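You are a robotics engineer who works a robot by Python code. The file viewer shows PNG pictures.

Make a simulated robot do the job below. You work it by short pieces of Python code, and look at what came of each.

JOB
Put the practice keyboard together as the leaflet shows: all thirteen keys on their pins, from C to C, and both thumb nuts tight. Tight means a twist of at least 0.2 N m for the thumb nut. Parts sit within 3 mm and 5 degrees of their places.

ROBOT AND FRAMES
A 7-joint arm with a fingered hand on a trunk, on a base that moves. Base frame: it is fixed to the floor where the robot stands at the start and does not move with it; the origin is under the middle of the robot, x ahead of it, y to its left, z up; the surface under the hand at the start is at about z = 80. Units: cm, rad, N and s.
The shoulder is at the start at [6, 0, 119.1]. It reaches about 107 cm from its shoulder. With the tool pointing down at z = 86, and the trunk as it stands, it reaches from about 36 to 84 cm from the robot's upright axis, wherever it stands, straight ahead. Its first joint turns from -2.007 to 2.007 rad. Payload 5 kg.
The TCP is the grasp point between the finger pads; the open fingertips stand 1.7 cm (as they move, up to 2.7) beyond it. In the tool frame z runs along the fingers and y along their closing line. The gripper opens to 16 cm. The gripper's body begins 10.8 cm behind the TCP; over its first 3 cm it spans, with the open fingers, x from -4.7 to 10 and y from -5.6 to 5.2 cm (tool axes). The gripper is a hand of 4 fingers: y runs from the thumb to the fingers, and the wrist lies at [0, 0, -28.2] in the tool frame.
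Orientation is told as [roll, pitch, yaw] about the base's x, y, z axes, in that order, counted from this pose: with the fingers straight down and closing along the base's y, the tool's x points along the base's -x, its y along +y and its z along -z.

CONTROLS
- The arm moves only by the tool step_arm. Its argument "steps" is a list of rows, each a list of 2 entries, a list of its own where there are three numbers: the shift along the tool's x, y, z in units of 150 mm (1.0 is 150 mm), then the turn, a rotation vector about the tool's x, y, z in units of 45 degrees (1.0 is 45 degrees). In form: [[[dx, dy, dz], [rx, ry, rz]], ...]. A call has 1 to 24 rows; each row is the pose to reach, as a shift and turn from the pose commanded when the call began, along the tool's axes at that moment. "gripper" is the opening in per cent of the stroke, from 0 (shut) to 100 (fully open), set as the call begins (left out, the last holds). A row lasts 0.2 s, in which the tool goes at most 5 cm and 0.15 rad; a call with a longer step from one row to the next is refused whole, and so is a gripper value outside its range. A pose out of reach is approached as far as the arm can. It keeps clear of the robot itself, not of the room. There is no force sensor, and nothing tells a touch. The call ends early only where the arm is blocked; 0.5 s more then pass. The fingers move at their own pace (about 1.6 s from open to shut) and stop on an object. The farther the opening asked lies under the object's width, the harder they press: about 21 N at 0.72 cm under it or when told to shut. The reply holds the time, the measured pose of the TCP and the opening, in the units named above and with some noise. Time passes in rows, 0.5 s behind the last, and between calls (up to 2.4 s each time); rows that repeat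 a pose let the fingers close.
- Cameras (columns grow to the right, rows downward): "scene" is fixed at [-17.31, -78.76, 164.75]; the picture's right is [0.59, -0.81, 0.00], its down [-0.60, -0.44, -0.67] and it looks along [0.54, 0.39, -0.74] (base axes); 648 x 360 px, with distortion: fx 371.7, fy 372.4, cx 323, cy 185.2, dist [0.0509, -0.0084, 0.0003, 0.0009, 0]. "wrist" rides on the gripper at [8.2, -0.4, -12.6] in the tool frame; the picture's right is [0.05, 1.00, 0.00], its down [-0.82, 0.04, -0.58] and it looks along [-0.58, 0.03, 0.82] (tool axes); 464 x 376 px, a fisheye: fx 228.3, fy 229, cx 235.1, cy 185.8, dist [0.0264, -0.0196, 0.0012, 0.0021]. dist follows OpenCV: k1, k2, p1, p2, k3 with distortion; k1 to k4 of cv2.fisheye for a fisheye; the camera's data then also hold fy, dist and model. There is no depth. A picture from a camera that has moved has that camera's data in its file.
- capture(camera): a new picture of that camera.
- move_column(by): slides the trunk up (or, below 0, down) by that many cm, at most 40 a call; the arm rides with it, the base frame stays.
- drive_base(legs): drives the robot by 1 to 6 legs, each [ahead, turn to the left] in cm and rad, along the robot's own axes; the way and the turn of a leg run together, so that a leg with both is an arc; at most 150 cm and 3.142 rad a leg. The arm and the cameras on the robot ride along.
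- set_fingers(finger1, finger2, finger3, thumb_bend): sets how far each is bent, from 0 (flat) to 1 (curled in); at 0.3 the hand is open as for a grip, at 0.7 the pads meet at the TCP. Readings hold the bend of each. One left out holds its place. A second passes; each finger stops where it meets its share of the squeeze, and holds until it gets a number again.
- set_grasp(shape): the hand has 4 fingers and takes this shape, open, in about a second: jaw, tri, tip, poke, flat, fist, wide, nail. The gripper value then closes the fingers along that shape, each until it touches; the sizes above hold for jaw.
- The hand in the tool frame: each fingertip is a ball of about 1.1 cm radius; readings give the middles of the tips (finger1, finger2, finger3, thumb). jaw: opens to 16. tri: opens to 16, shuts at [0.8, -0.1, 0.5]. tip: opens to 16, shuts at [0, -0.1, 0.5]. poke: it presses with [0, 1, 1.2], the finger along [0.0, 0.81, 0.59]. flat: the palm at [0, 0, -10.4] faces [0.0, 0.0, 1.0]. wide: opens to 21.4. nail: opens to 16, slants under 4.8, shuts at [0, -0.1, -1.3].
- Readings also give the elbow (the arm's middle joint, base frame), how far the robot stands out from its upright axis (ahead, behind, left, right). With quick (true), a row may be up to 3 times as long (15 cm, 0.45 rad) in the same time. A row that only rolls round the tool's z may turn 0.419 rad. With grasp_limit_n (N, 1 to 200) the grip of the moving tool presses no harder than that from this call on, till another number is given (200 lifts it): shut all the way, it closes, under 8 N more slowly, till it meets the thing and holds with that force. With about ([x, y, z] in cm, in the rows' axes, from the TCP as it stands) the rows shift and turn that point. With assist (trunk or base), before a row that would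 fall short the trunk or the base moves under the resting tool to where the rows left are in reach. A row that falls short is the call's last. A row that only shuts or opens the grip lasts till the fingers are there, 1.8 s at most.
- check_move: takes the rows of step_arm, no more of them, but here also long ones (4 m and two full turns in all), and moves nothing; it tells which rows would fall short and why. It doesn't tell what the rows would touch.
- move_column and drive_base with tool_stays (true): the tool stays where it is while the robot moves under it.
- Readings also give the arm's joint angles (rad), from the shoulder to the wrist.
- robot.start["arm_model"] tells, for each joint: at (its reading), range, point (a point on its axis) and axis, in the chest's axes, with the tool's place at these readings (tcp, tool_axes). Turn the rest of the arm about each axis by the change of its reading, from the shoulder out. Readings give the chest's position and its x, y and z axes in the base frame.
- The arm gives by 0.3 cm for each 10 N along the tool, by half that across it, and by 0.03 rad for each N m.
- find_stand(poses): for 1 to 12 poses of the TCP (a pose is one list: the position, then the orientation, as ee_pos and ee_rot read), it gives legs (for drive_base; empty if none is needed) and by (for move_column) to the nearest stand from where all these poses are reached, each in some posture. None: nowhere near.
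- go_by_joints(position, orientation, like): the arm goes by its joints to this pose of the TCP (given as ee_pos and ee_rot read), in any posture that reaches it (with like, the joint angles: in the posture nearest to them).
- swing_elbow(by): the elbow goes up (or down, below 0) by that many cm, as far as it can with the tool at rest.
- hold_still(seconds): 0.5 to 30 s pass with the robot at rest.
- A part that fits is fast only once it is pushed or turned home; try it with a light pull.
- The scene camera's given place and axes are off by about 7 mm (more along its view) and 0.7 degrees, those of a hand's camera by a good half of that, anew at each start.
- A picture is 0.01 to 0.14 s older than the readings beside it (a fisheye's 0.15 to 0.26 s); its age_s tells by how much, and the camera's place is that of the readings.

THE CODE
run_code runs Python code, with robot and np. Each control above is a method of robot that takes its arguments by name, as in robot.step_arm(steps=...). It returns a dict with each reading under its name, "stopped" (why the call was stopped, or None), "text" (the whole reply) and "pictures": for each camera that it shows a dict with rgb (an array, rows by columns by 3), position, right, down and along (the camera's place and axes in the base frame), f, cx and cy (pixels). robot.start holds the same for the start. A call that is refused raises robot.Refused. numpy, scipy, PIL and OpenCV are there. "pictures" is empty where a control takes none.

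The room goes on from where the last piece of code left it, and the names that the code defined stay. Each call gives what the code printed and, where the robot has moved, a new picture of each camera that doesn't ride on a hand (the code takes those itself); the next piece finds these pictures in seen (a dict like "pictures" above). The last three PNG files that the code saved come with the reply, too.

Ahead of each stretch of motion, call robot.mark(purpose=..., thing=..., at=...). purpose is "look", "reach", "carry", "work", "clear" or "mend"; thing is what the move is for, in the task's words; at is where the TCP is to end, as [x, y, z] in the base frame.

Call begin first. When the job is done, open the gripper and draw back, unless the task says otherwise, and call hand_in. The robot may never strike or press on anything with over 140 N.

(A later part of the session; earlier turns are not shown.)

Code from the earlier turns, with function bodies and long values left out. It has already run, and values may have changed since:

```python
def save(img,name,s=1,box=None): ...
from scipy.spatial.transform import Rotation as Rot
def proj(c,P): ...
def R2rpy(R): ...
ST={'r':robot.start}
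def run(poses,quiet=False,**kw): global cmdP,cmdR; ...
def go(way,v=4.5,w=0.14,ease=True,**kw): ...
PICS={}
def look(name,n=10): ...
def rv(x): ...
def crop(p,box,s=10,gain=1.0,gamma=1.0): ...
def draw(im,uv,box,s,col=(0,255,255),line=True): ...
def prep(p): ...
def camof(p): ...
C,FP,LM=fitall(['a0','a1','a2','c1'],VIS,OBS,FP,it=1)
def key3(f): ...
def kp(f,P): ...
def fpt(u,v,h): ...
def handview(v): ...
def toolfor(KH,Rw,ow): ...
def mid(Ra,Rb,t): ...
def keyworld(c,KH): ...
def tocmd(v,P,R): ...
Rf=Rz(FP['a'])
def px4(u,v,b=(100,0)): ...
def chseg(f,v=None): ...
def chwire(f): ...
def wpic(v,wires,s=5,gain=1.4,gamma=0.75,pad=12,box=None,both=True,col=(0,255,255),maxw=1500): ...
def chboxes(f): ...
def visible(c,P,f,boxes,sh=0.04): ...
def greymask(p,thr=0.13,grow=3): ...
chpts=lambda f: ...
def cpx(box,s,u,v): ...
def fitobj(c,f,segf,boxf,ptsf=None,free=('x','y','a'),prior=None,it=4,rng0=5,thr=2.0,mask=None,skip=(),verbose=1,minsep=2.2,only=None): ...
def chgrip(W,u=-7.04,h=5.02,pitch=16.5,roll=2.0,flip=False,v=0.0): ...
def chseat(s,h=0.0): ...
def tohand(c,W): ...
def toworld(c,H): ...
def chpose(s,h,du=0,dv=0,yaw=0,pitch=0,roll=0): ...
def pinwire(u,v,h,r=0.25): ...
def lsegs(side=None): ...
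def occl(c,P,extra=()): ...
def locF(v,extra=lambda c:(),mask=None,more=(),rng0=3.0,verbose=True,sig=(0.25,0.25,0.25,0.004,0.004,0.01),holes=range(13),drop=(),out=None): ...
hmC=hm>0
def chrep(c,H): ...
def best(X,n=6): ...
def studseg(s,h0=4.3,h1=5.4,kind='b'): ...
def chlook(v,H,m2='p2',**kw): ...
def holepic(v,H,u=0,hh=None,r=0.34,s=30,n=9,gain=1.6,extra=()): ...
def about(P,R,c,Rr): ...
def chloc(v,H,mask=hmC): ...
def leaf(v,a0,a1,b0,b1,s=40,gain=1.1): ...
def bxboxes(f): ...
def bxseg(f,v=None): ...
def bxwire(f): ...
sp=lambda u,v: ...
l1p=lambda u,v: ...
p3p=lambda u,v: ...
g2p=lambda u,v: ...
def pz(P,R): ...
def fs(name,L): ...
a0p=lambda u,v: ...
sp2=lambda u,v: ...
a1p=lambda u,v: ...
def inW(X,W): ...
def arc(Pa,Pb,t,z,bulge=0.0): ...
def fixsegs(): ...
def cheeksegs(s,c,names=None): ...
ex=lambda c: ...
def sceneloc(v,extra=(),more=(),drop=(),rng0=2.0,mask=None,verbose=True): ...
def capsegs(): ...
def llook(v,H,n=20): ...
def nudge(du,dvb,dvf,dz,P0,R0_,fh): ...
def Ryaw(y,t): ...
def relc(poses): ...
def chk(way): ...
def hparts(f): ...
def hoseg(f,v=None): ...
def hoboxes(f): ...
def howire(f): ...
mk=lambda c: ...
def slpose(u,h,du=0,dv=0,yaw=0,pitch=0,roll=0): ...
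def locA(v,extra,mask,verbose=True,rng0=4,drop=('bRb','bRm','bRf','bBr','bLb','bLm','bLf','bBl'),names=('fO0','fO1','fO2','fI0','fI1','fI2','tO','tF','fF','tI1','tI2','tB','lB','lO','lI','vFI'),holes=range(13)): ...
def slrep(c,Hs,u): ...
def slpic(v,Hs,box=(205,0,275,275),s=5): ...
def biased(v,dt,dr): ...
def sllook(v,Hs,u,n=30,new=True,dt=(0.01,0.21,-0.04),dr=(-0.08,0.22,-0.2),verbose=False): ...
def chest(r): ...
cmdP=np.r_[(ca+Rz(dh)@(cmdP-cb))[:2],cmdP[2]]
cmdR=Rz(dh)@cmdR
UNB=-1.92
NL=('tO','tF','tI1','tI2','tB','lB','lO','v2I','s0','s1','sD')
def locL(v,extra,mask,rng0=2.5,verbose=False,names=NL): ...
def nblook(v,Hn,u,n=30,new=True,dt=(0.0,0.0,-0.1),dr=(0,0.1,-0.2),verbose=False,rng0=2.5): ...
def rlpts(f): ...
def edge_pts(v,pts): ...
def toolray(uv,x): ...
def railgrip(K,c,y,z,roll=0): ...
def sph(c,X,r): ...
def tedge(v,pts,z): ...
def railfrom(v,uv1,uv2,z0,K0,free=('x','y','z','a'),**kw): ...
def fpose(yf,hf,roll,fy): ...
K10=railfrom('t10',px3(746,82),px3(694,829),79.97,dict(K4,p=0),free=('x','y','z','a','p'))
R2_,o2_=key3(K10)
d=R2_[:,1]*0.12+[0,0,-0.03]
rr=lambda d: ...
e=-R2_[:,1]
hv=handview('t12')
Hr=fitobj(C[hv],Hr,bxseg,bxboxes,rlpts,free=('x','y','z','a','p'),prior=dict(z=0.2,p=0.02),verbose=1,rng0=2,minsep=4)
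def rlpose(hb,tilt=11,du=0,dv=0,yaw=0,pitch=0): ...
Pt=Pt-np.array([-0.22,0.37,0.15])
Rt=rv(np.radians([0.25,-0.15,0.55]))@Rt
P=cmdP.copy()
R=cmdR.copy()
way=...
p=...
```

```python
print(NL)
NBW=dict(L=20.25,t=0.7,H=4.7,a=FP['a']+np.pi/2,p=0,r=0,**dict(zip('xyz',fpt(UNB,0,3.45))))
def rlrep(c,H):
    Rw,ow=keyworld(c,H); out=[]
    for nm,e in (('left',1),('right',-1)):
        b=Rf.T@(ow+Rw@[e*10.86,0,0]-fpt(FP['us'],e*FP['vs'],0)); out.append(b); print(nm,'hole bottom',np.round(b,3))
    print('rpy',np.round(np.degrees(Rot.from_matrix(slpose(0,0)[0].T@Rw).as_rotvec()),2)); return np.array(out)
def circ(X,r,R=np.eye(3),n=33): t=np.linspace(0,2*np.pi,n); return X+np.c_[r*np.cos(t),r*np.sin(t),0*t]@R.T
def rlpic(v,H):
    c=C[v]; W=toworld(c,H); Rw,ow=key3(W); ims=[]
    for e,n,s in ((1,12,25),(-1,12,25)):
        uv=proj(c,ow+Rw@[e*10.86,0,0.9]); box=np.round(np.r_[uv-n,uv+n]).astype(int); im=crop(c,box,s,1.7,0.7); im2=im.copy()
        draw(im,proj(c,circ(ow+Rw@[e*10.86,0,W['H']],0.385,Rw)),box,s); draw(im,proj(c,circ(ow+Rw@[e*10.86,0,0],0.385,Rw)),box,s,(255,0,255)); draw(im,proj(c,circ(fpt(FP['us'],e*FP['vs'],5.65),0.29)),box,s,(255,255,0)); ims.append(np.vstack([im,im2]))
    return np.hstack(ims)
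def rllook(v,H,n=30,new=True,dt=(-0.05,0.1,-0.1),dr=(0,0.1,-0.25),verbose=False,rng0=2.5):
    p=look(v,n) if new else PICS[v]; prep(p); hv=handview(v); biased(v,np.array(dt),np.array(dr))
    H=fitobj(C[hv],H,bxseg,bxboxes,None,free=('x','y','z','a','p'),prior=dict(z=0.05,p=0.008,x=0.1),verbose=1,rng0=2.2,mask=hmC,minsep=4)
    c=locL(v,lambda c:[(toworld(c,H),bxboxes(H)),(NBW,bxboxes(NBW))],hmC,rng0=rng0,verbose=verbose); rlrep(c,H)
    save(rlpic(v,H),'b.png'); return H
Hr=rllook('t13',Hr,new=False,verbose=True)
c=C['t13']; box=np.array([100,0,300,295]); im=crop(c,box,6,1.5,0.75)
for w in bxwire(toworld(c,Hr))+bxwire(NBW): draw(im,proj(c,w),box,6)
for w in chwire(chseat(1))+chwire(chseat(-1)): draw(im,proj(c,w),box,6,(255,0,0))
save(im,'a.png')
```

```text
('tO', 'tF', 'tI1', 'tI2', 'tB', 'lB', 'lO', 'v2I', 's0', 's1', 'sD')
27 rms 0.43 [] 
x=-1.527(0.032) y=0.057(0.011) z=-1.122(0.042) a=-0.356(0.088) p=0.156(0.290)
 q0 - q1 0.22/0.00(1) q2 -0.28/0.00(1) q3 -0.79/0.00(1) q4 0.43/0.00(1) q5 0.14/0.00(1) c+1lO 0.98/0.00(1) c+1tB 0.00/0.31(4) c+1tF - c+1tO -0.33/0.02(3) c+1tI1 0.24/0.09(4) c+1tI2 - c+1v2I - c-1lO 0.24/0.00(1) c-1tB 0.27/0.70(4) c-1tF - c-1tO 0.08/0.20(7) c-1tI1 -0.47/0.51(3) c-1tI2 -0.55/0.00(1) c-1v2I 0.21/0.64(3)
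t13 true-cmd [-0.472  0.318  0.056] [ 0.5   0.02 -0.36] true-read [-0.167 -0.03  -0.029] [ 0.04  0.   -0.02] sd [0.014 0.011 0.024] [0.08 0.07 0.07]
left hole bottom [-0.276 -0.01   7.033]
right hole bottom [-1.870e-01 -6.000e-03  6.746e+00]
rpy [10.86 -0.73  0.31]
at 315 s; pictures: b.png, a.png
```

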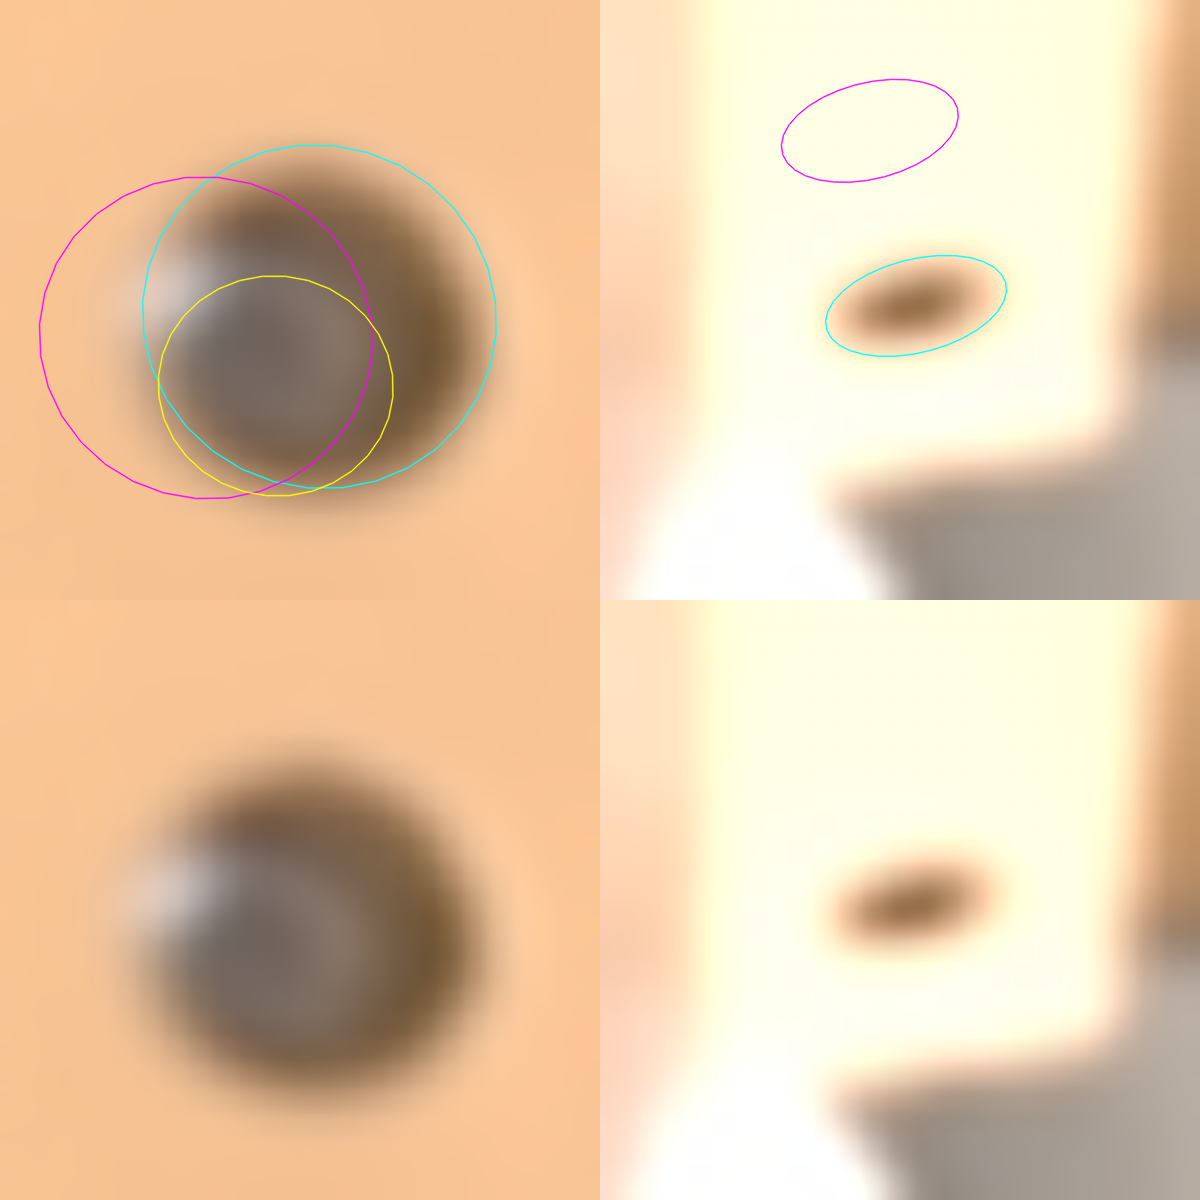

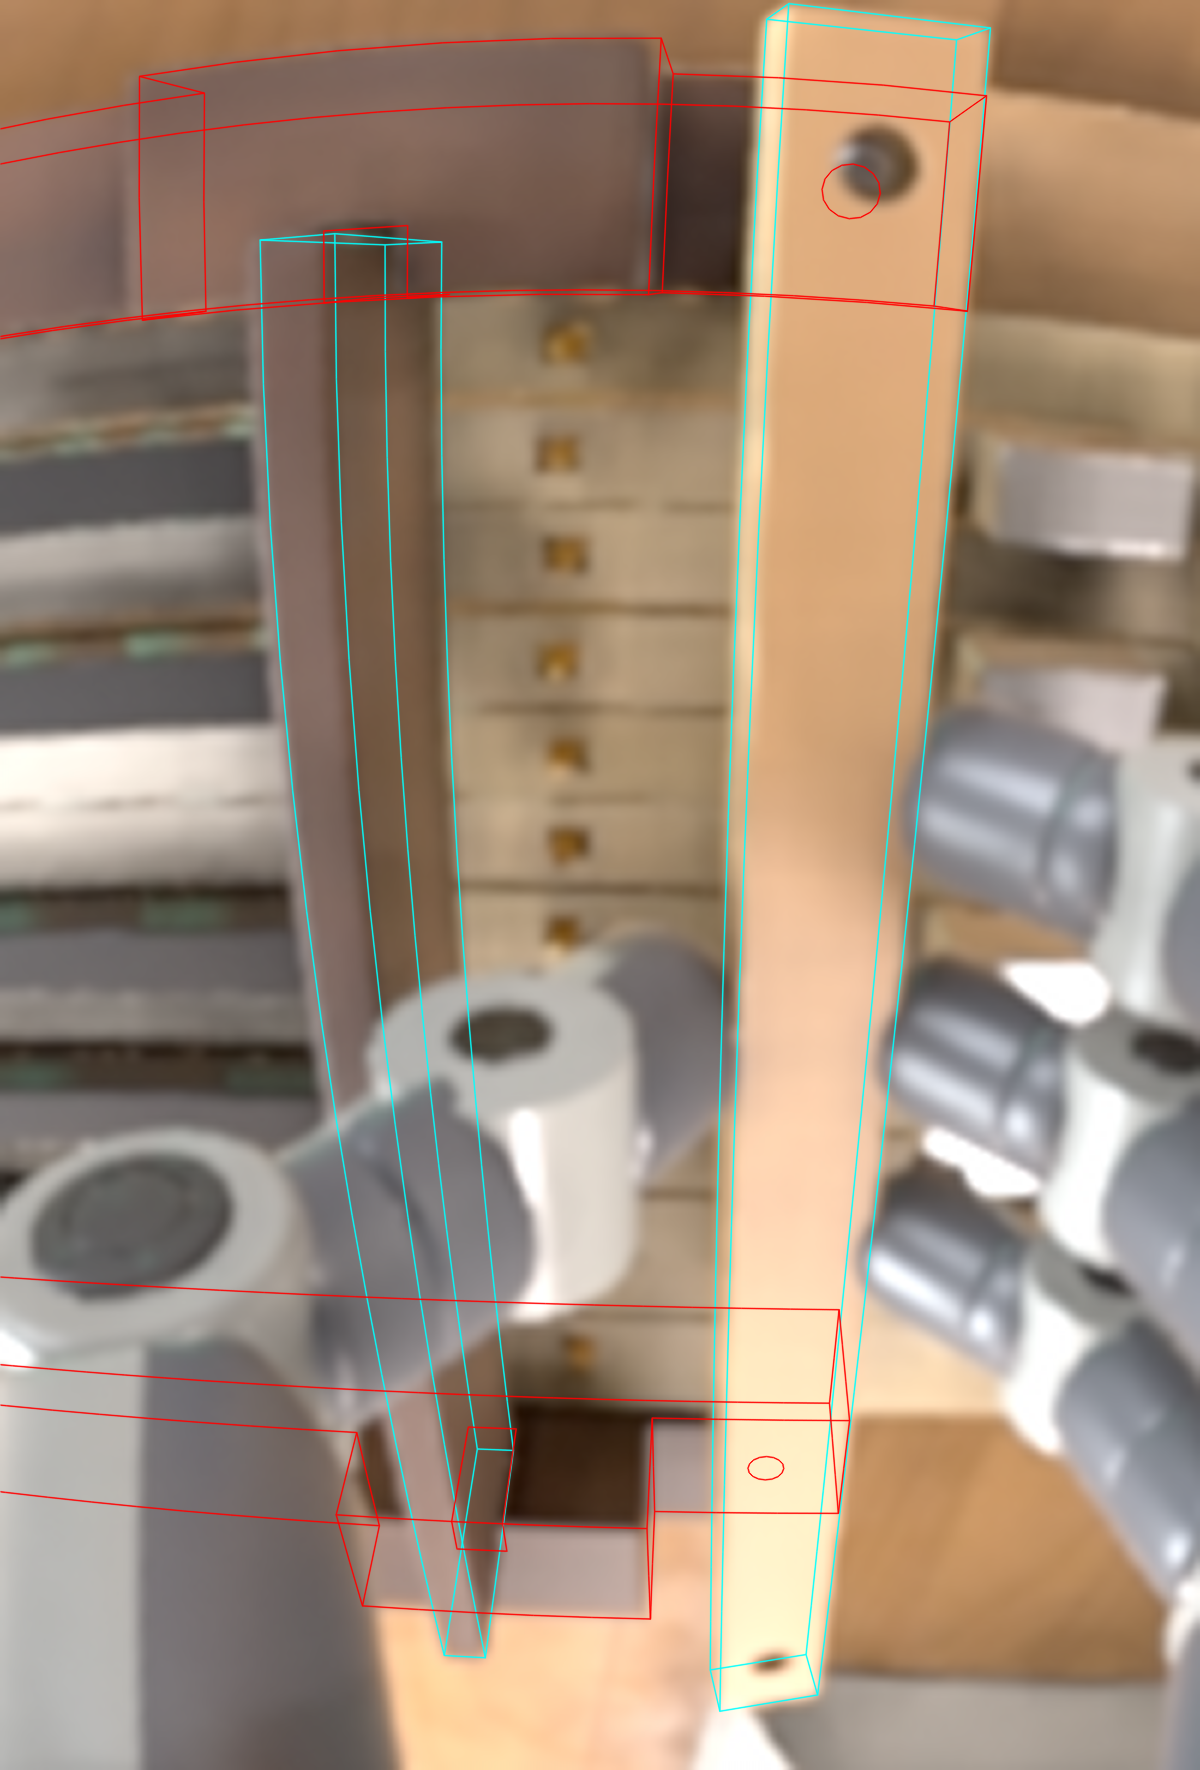

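```python
def rlmove(v,H,errL,errR,hL,hR,tilt=None):
    """errL/errR: present (du,dv) of the holes from the studs; go to heights hL,hR"""
    c=C[v]; Rw,ow=keyworld(c,H); A=ow+Rw@[10.86,0,0]; B=ow+Rw@[-10.86,0,0]
    A2=A-Rf@np.r_[errL,0]; B2=B-Rf@np.r_[errR,0]; A2[2]=FP['z']+hL; B2[2]=FP['z']+hR
    a=(A-B)/np.linalg.norm(A-B); b=(A2-B2)/np.linalg.norm(A2-B2); Rr=rv(np.cross(a,b))
    if tilt is not None: Rr=rv(b*np.radians(tilt))@Rr
    P=(A2+B2)/2+Rr@(c['tP']-ow); return tocmd(v,P,Rr@c['tR'])
Pn,Rn=rlmove('t13',Hr,(-0.25,-0.1),(-0.19,-0.1),5.9,6.0); print(Pn-cmdP)
P=cmdP.copy(); R=cmdR.copy()
run([(np.r_[Pn[:2],P[2]-0.35],mid(R,Rn,0.7)),(Pn+[0,0,0.25],Rn),(Pn,Rn)])
Hr=rllook('t14',Hr,dt=(-0.17,0.0,-0.05),dr=(0,0,0),verbose=True)
def rlwide(v,H):
    c=C[v]; ims=[]
    for box in (np.array([140,0,280,75]),np.array([140,215,280,295])):
        im=crop(c,box,10,1.5,0.75)
        for w in bxwire(toworld(c,H))+bxwire(NBW): draw(im,proj(c,w),box,10)
        for w in chwire(chseat(1))+chwire(chseat(-1)): draw(im,proj(c,w),box,10,(255,0,0))
        for i in range(13): draw(im,proj(c,circ(fpt(0,FP['v0']-i*FP['pitch'],2.85),0.15)),box,10,(0,0,255))
        ims.append(im)
    save(np.vstack(ims),'a.png')
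rlwide('t14',Hr)
```

```text
[ 0.22285753  0.12266344 -0.96668451]
t 315.9 pos [48.85, -14.77, 88.73] rot [  2.64  -0.23 -88.58] open 1.53 stop None | err [-0.19  0.24  0.19] [0.39 0.02 0.01] q [-0.424, 0.562, -0.309, 2.178, 0.318, 0.476, -0.789]
27 rms 0.42 [] 
x=-1.525(0.032) y=0.060(0.011) z=-1.122(0.042) a=-0.338(0.087) p=0.152(0.293)
 q0 - q1 -0.15/0.00(1) q2 -0.08/0.00(1) q3 -0.66/0.00(1) q4 -0.16/0.00(1) q5 0.00/0.00(1) c+1lO 0.93/0.01(2) c+1tB 0.01/0.22(4) c+1tF - c+1tO -0.27/0.07(3) c+1tI1 -0.03/0.06(4) c+1tI2 - c+1v2I - c-1lO 0.05/0.00(1) c-1tB 0.11/0.44(4) c-1tF - c-1tO 0.13/0.26(7) c-1tI1 -0.41/0.39(3) c-1tI2 -0.37/0.00(1) c-1v2I -0.16/0.03(2)
t14 true-cmd [-0.458  0.327  0.193] [ 0.41  0.03 -0.15] true-read [-0.087  0.091  0.044] [ 0.02  0.01 -0.16] sd [0.012 0.01  0.02 ] [0.07 0.07 0.07]
left hole bottom [-0.053  0.1    6.023]
right hole bottom [0.062 0.102 6.155]
rpy [10.88  0.38  0.27]
at 316 s; pictures: scene, b.png, a.png
```

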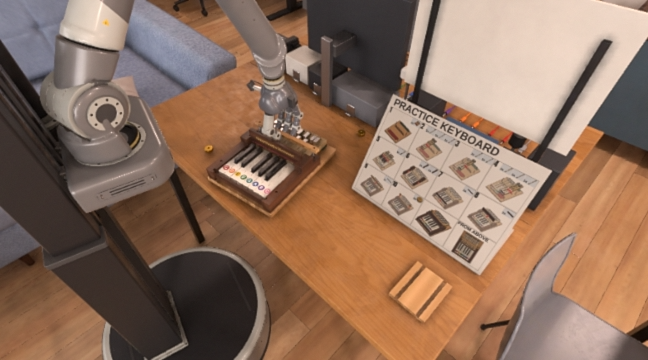

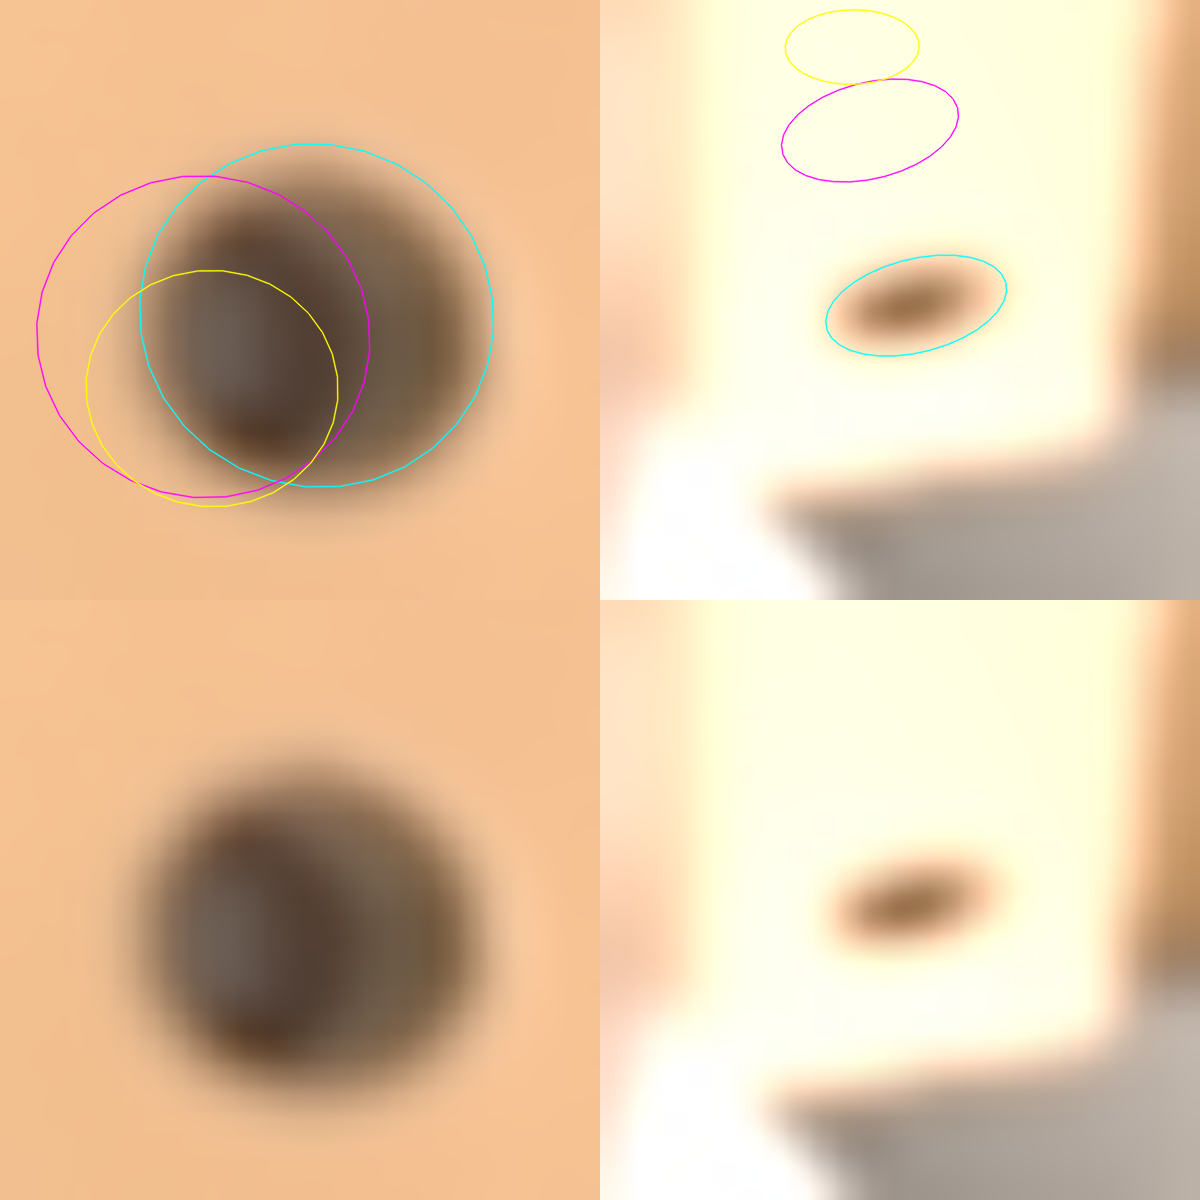

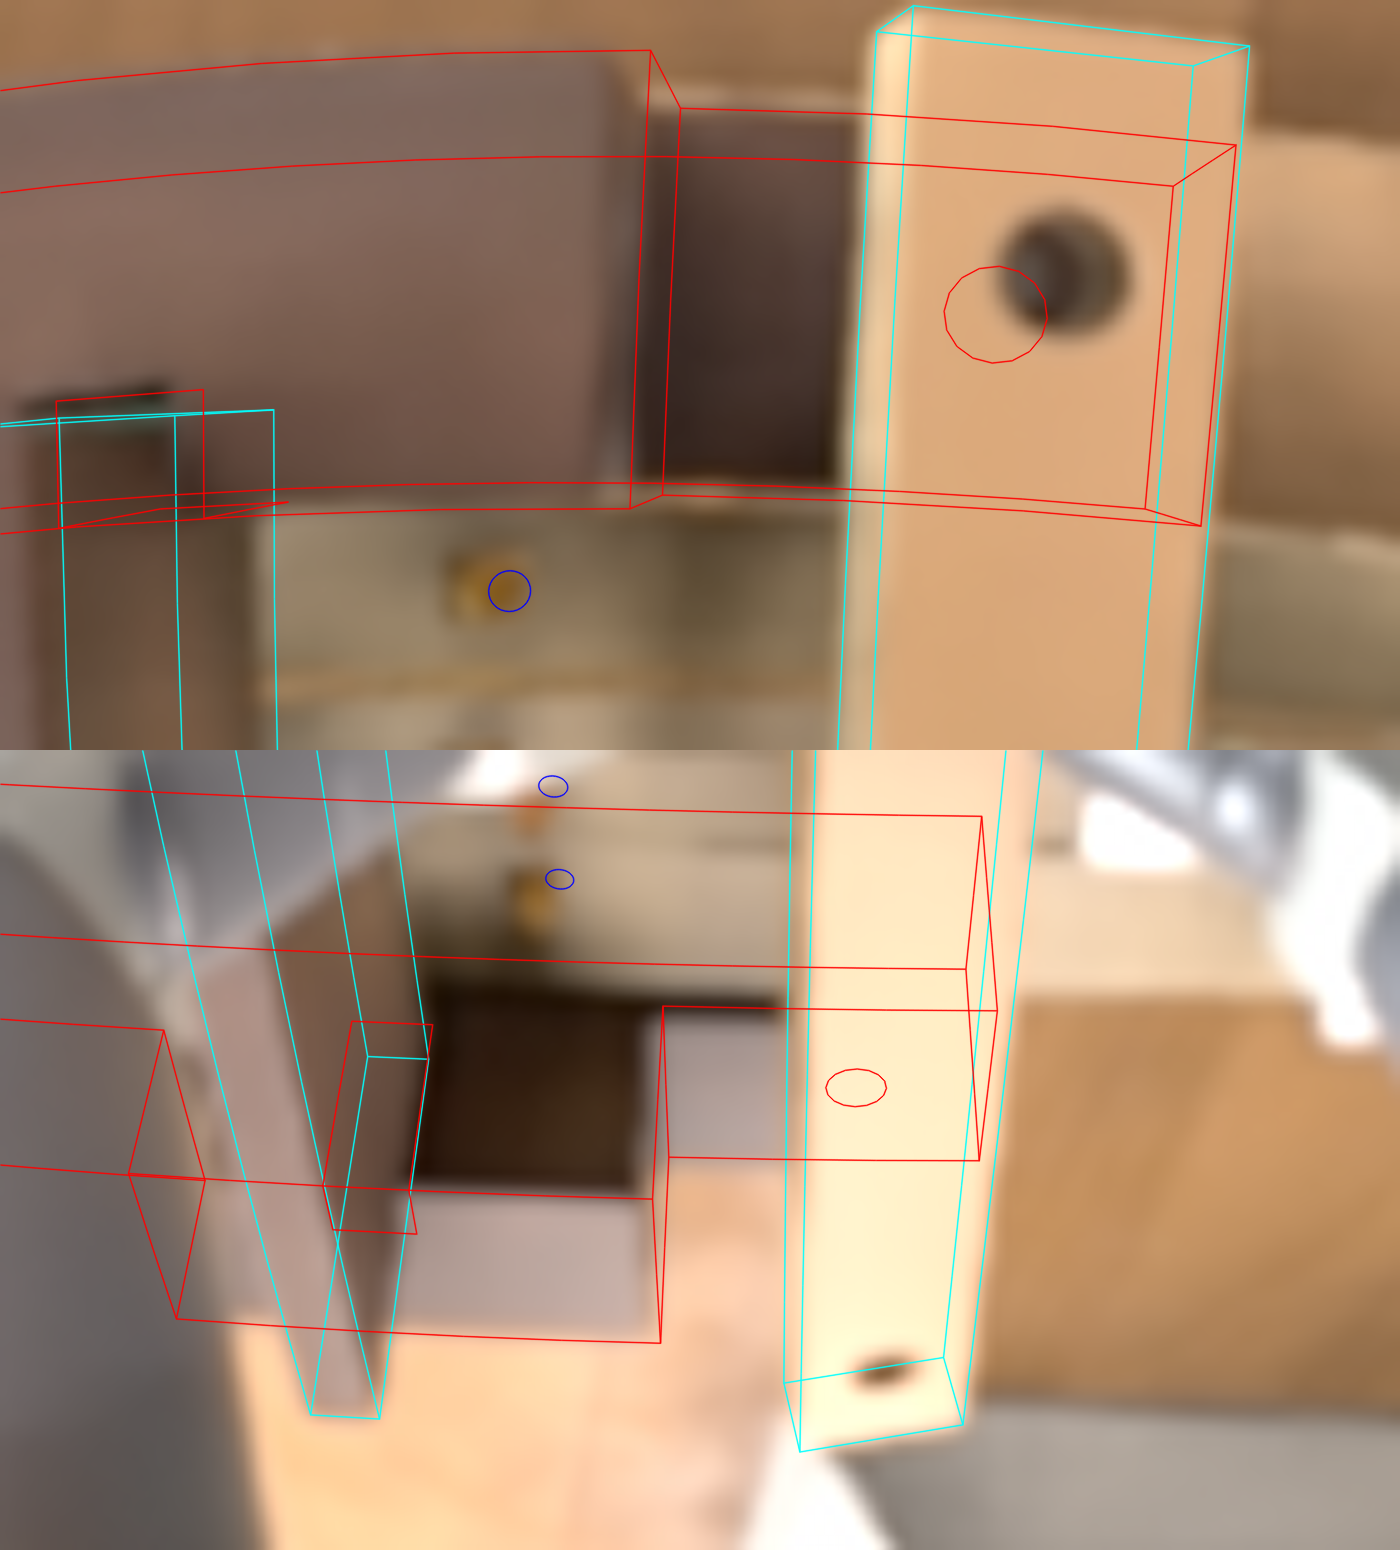

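```python
for v in ('t13','t14'):
    Hq=rllook(v,Hr,new=False,dt=(0.08,0.05,-0.05),dr=(0,0,-0.1),verbose=True,rng0=1.5)
Hr=Hq; rlwide('t14',Hr)
```

```text
27 rms 0.43 [] 
x=-1.525(0.032) y=0.057(0.011) z=-1.121(0.042) a=-0.356(0.088) p=0.153(0.290)
 q0 - q1 0.23/0.00(1) q2 -0.30/0.00(1) q3 -0.67/0.00(1) q4 0.36/0.00(1) q5 0.12/0.00(1) c+1lO 0.98/0.00(1) c+1tB 0.17/0.00(1) c+1tF - c+1tO -0.37/0.06(3) c+1tI1 0.15/0.10(4) c+1tI2 - c+1v2I - c-1lO 0.39/0.00(1) c-1tB -0.43/0.55(2) c-1tF 0.21/0.02(2) c-1tO 0.05/0.18(7) c-1tI1 -0.37/0.47(3) c-1tI2 -0.48/0.00(1) c-1v2I 0.13/0.61(3)
t13 true-cmd [-0.367  0.308  0.047] [ 0.47 -0.09 -0.56] true-read [-0.191  0.01  -0.089] [ 0.   -0.   -0.38] sd [0.02  0.013 0.022] [0.06 0.07 0.11]
left hole bottom [-0.135 -0.02   7.021]
right hole bottom [-0.125 -0.016  6.745]
rpy [10.75 -0.72  0.09]
27 rms 0.42 [] 
x=-1.525(0.032) y=0.060(0.011) z=-1.122(0.042) a=-0.338(0.087) p=0.150(0.293)
 q0 0.12/0.11(2) q1 -0.00/0.23(2) q2 -0.09/0.07(2) q3 -0.61/0.20(2) q4 0.09/0.00(1) q5 -0.08/0.13(2) c+1lO 1.01/0.00(1) c+1tB 0.06/0.00(2) c+1tF - c+1tO -0.20/0.08(3) c+1tI1 -0.03/0.04(4) c+1tI2 - c+1v2I - c-1lO 0.19/0.05(2) c-1tB 0.03/0.38(2) c-1tF 0.02/0.11(2) c-1tO 0.09/0.33(6) c-1tI1 -0.40/0.24(2) c-1tI2 -0.24/0.00(1) c-1v2I -0.05/0.13(2)
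t14 true-cmd [-0.232  0.329  0.197] [ 0.4   0.03 -0.19] true-read [-0.11   0.044  0.049] [ 0.01  0.01 -0.1 ] sd [0.015 0.009 0.018] [0.06 0.07 0.07]
left hole bottom [0.181 0.1   6.027]
right hole bottom [0.279 0.102 6.162]
rpy [10.87  0.38  0.22]
at 316 s; pictures: b.png, a.png
```

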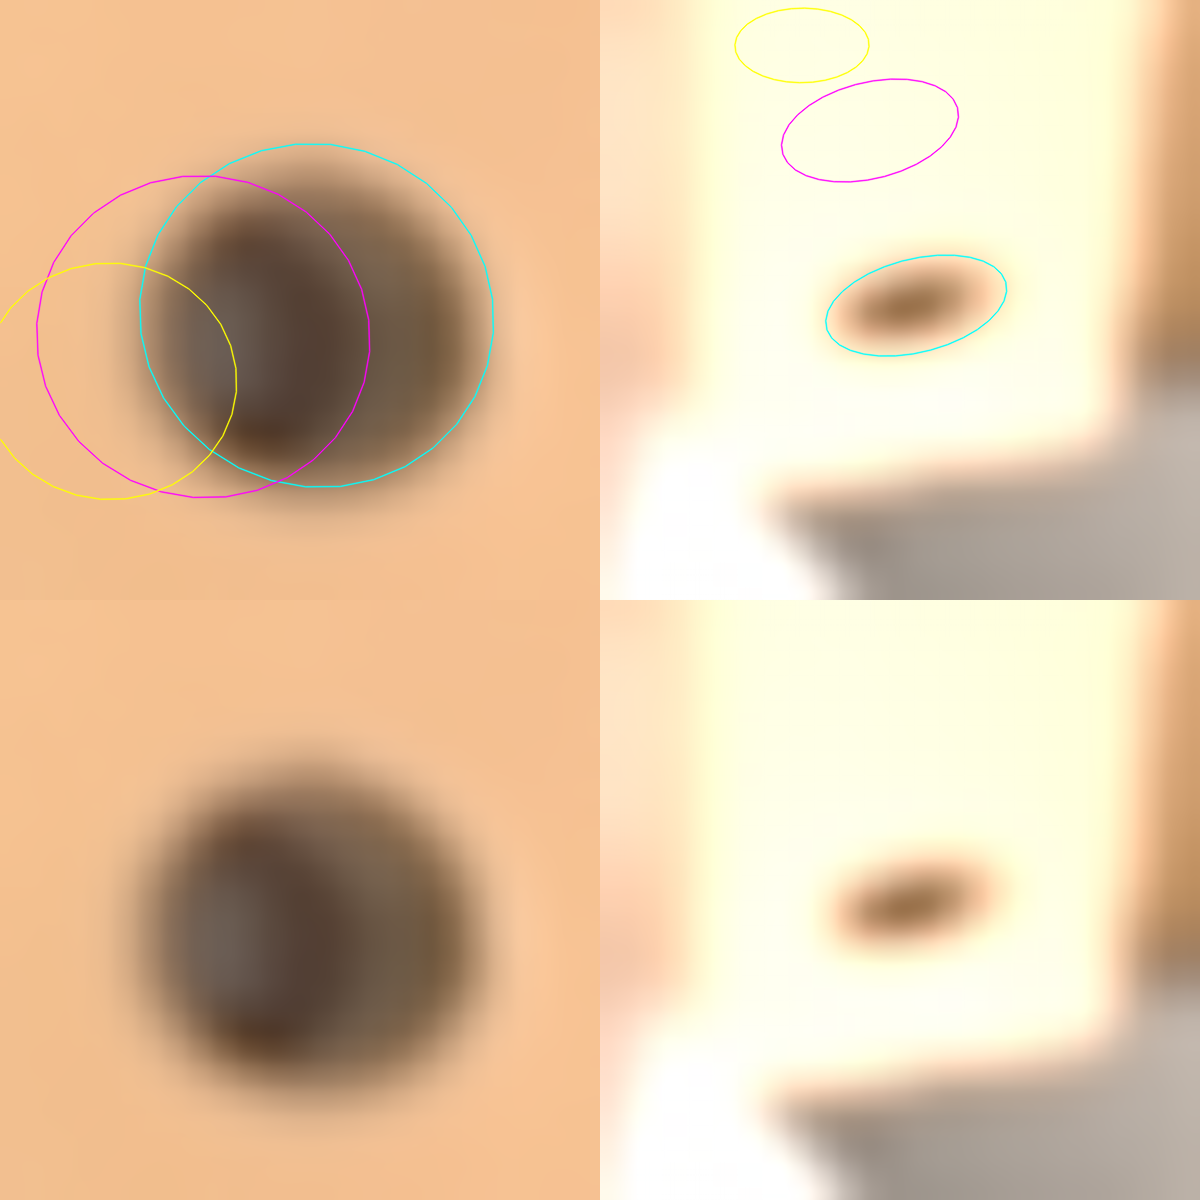

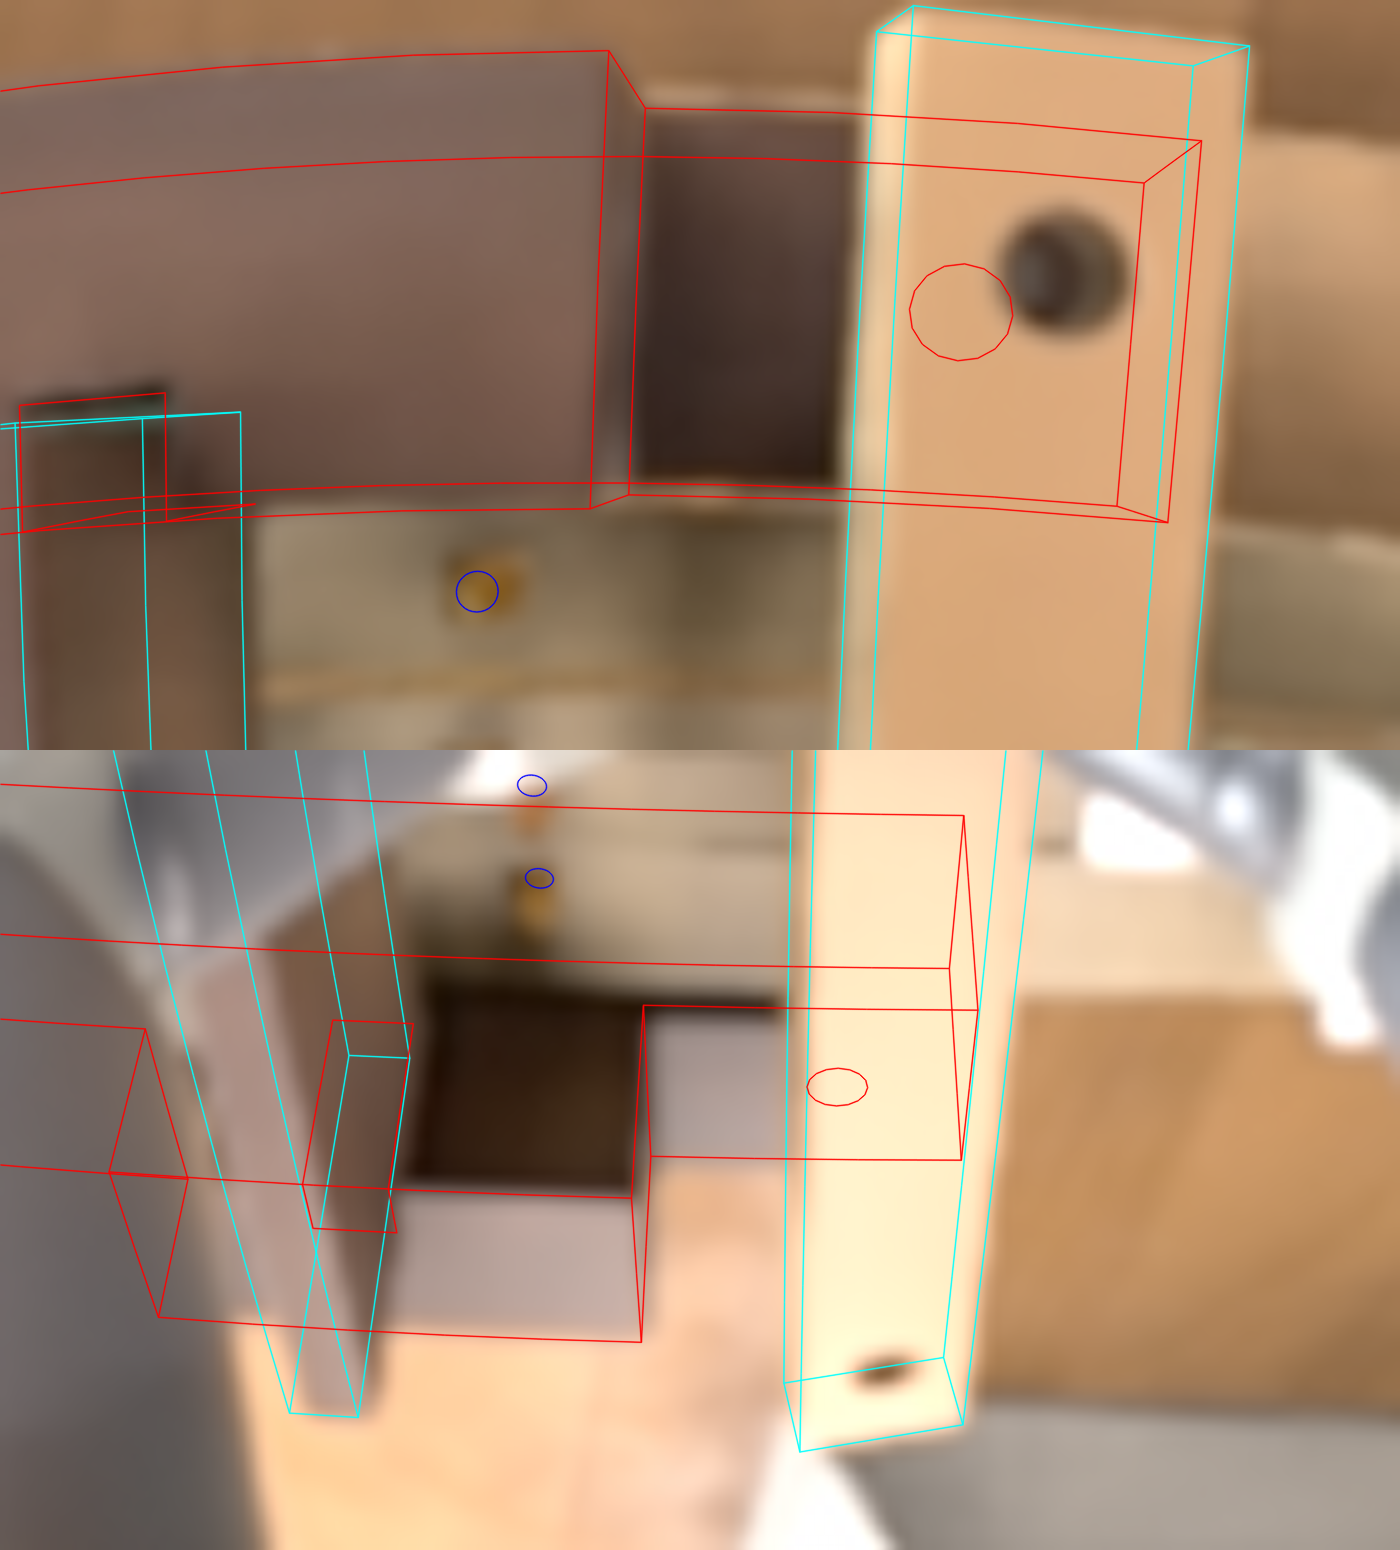

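```python
ims=[]
for v,s_,e in (('p8',1,-1),('q9',-1,1),('s4',-1,1),('s6',-1,1),('r10',1,-1),('r9',1,-1)):
    p=PICS[v]; prep(p); c=C[v] if v in C else camof(p)
    if v in('p8','q9'):
        f=fitobj(c,chseat(s_),chseg,chboxes,None,free=('x','y','z','a'),verbose=1,rng0=3,prior=dict(z=0.1,a=0.005))
    else: f=chseat(s_)
    X=kp(f,[0,0,5.65]); print(v,np.round(Rf.T@(X-fpt(FP['us'],e*FP['vs'],5.65)),2),'cam rel',np.round(Rf.T@(c['position']-X),1))
    uv=proj(c,kp(f,[-0.8,0,5.0])); n=34; uv=np.clip(uv,n,[464-n,376-n]); box=np.round(np.r_[uv-n,uv+n]).astype(int); im=crop(c,box,9,1.5,0.75)
    for w in chwire(f): draw(im,proj(c,w),box,9,(255,0,0))
    draw(im,proj(c,circ(X,0.29)),box,9,(255,255,0)); ims.append(im)
save(np.vstack([np.hstack(ims[:3]),np.hstack(ims[3:])]),'a.png'); print(chseat(1))
```

```text
67 rms 0.54 [] 
x=48.784(0.028) y=-27.422(0.014) z=81.672(0.050) a=0.549(0.078)
p8 [ 0.07 -0.25  0.15] cam rel [-2.3  0.6 18.5]
61 rms 0.50 [] 
x=48.665(0.023) y=-5.455(0.027) z=81.607(0.031) a=0.440(0.114)
q9 [ 0.18 -0.    0.08] cam rel [-25.   -1.   15.8]
s4 [-0. -0.  0.] cam rel [-7.4 -2.4 17.6]
s6 [-0. -0.  0.] cam rel [-7.4 -2.5 14.8]
r10 [-0.  0.  0.] cam rel [-22.9  19.7  14.9]
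r9 [-0.  0.  0.] cam rel [-22.7  19.6  11.8]
{'w': np.float64(2.7930172138493474), 'ub': np.float64(1.5296304146063966), 'hl': np.float64(3.113633759654365), 'u1': np.float64(-2.1976518466352646), 'u2': np.float64(-7.756845893833831), 'ht': np.float64(5.7645054676649705), 's0': np.float64(-4.736609960996259), 's1': np.float64(-5.647538650638298), 'sd': np.float64(0.79349542525912), 'hf': np.float64(3.7692181434418663), 'uf': np.float64(-22.686431767826207), 'f0': np.float64(-21.003909472975057), 'f1': np.float64(-21.901330702128135), 'fd': np.float64(0.7658379377519107), 'ud': np.float64(-17.71656023772569), 'sb': np.float64(3.495032129966738), 'fb': 0, 'p': 0, 'r': 0, 'x': np.float64(48.71236949186475), 'y': np.float64(-27.17273026317052), 'z': np.float64(81.52614969281115), 'a': np.float64(0.010694852173557977), 's': 1}
at 316 s; pictures: a.png
```

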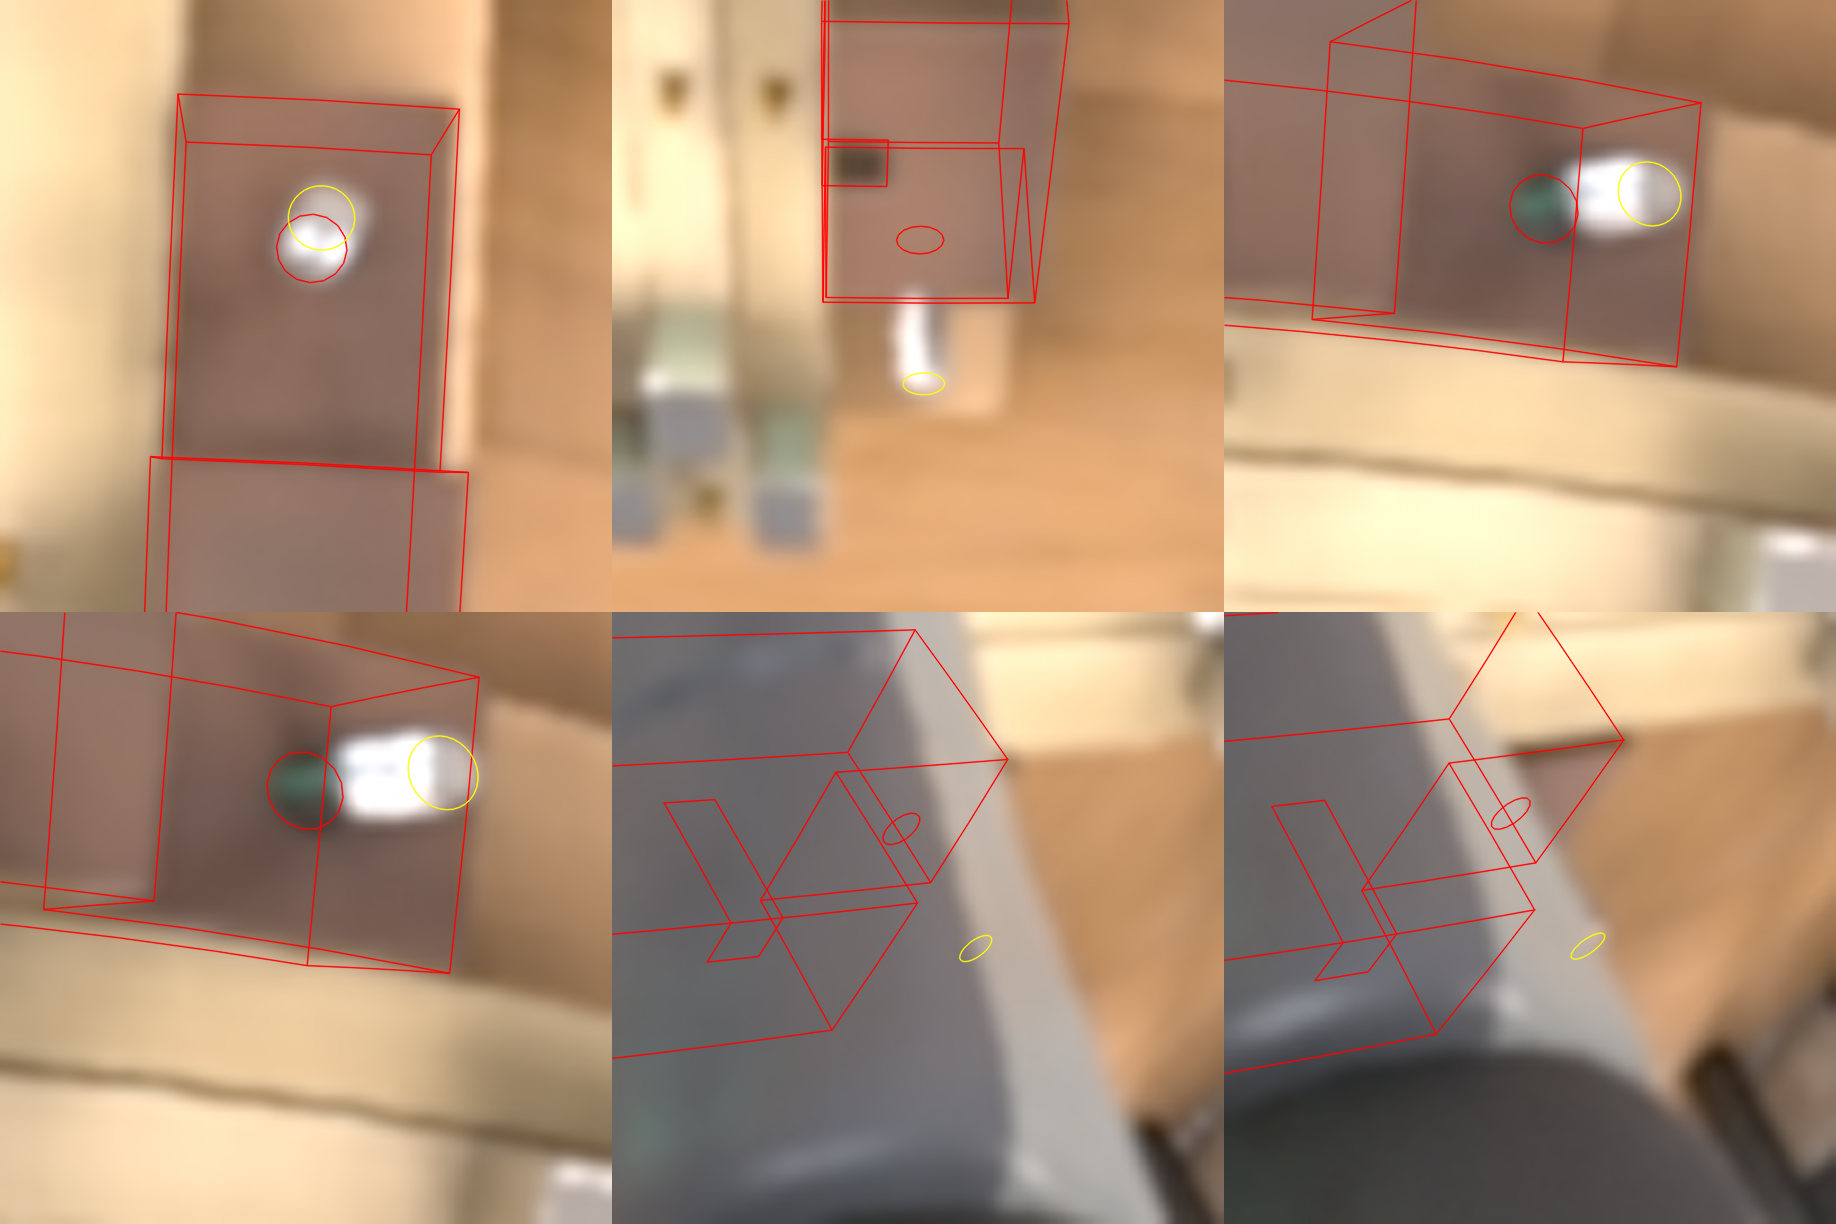

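```python
Pn,Rn=rlmove('t14',Hr,(0.11,0.01),(0.24,0.01),5.78,5.85); print(Pn-cmdP)
run([(Pn+[0,0,0.1],Rn),(Pn,Rn)])
Hr=rllook('t15',Hr,dt=(0.0,0.05,0.0),dr=(0,0,-0.15),verbose=True,rng0=1.6); rlwide('t15',Hr)
```

```text
[-0.1657287  -0.01513633 -0.27487605]
t 316.5 pos [48.71, -14.82, 88.55] rot [  2.58  -0.34 -88.98] open 1.53 stop None | err [-0.16  0.2   0.28] [ 0.11  0.07 -0.05] q [-0.421, 0.565, -0.307, 2.183, 0.325, 0.468, -0.785]
27 rms 0.48 [] 
x=-1.526(0.032) y=0.053(0.011) z=-1.120(0.043) a=-0.318(0.090) p=0.132(0.294)
 q0 - q1 -0.10/0.00(1) q2 -0.38/0.00(1) q3 -0.41/0.00(1) q4 0.54/0.00(1) q5 - c+1lO 1.02/0.00(1) c+1tB 0.00/0.04(2) c+1tF - c+1tO 0.05/0.03(3) c+1tI1 -0.02/0.08(4) c+1tI2 - c+1v2I - c-1lO 0.08/0.00(1) c-1tB 0.06/0.20(4) c-1tF -0.16/0.08(2) c-1tO 0.09/0.27(7) c-1tI1 -0.64/0.14(2) c-1tI2 -0.13/0.00(1) c-1v2I 0.01/0.31(2)
t15 true-cmd [-0.207  0.363  0.174] [ 0.21  0.08 -0.4 ] true-read [ 0.019  0.108 -0.082] [ 0.1   0.01 -0.2 ] sd [0.013 0.012 0.022] [0.11 0.07 0.07]
left hole bottom [0.131 0.119 5.73 ]
right hole bottom [0.028 0.121 5.866]
rpy [10.93  0.33 -0.3 ]
at 317 s; pictures: scene, b.png, a.png
```

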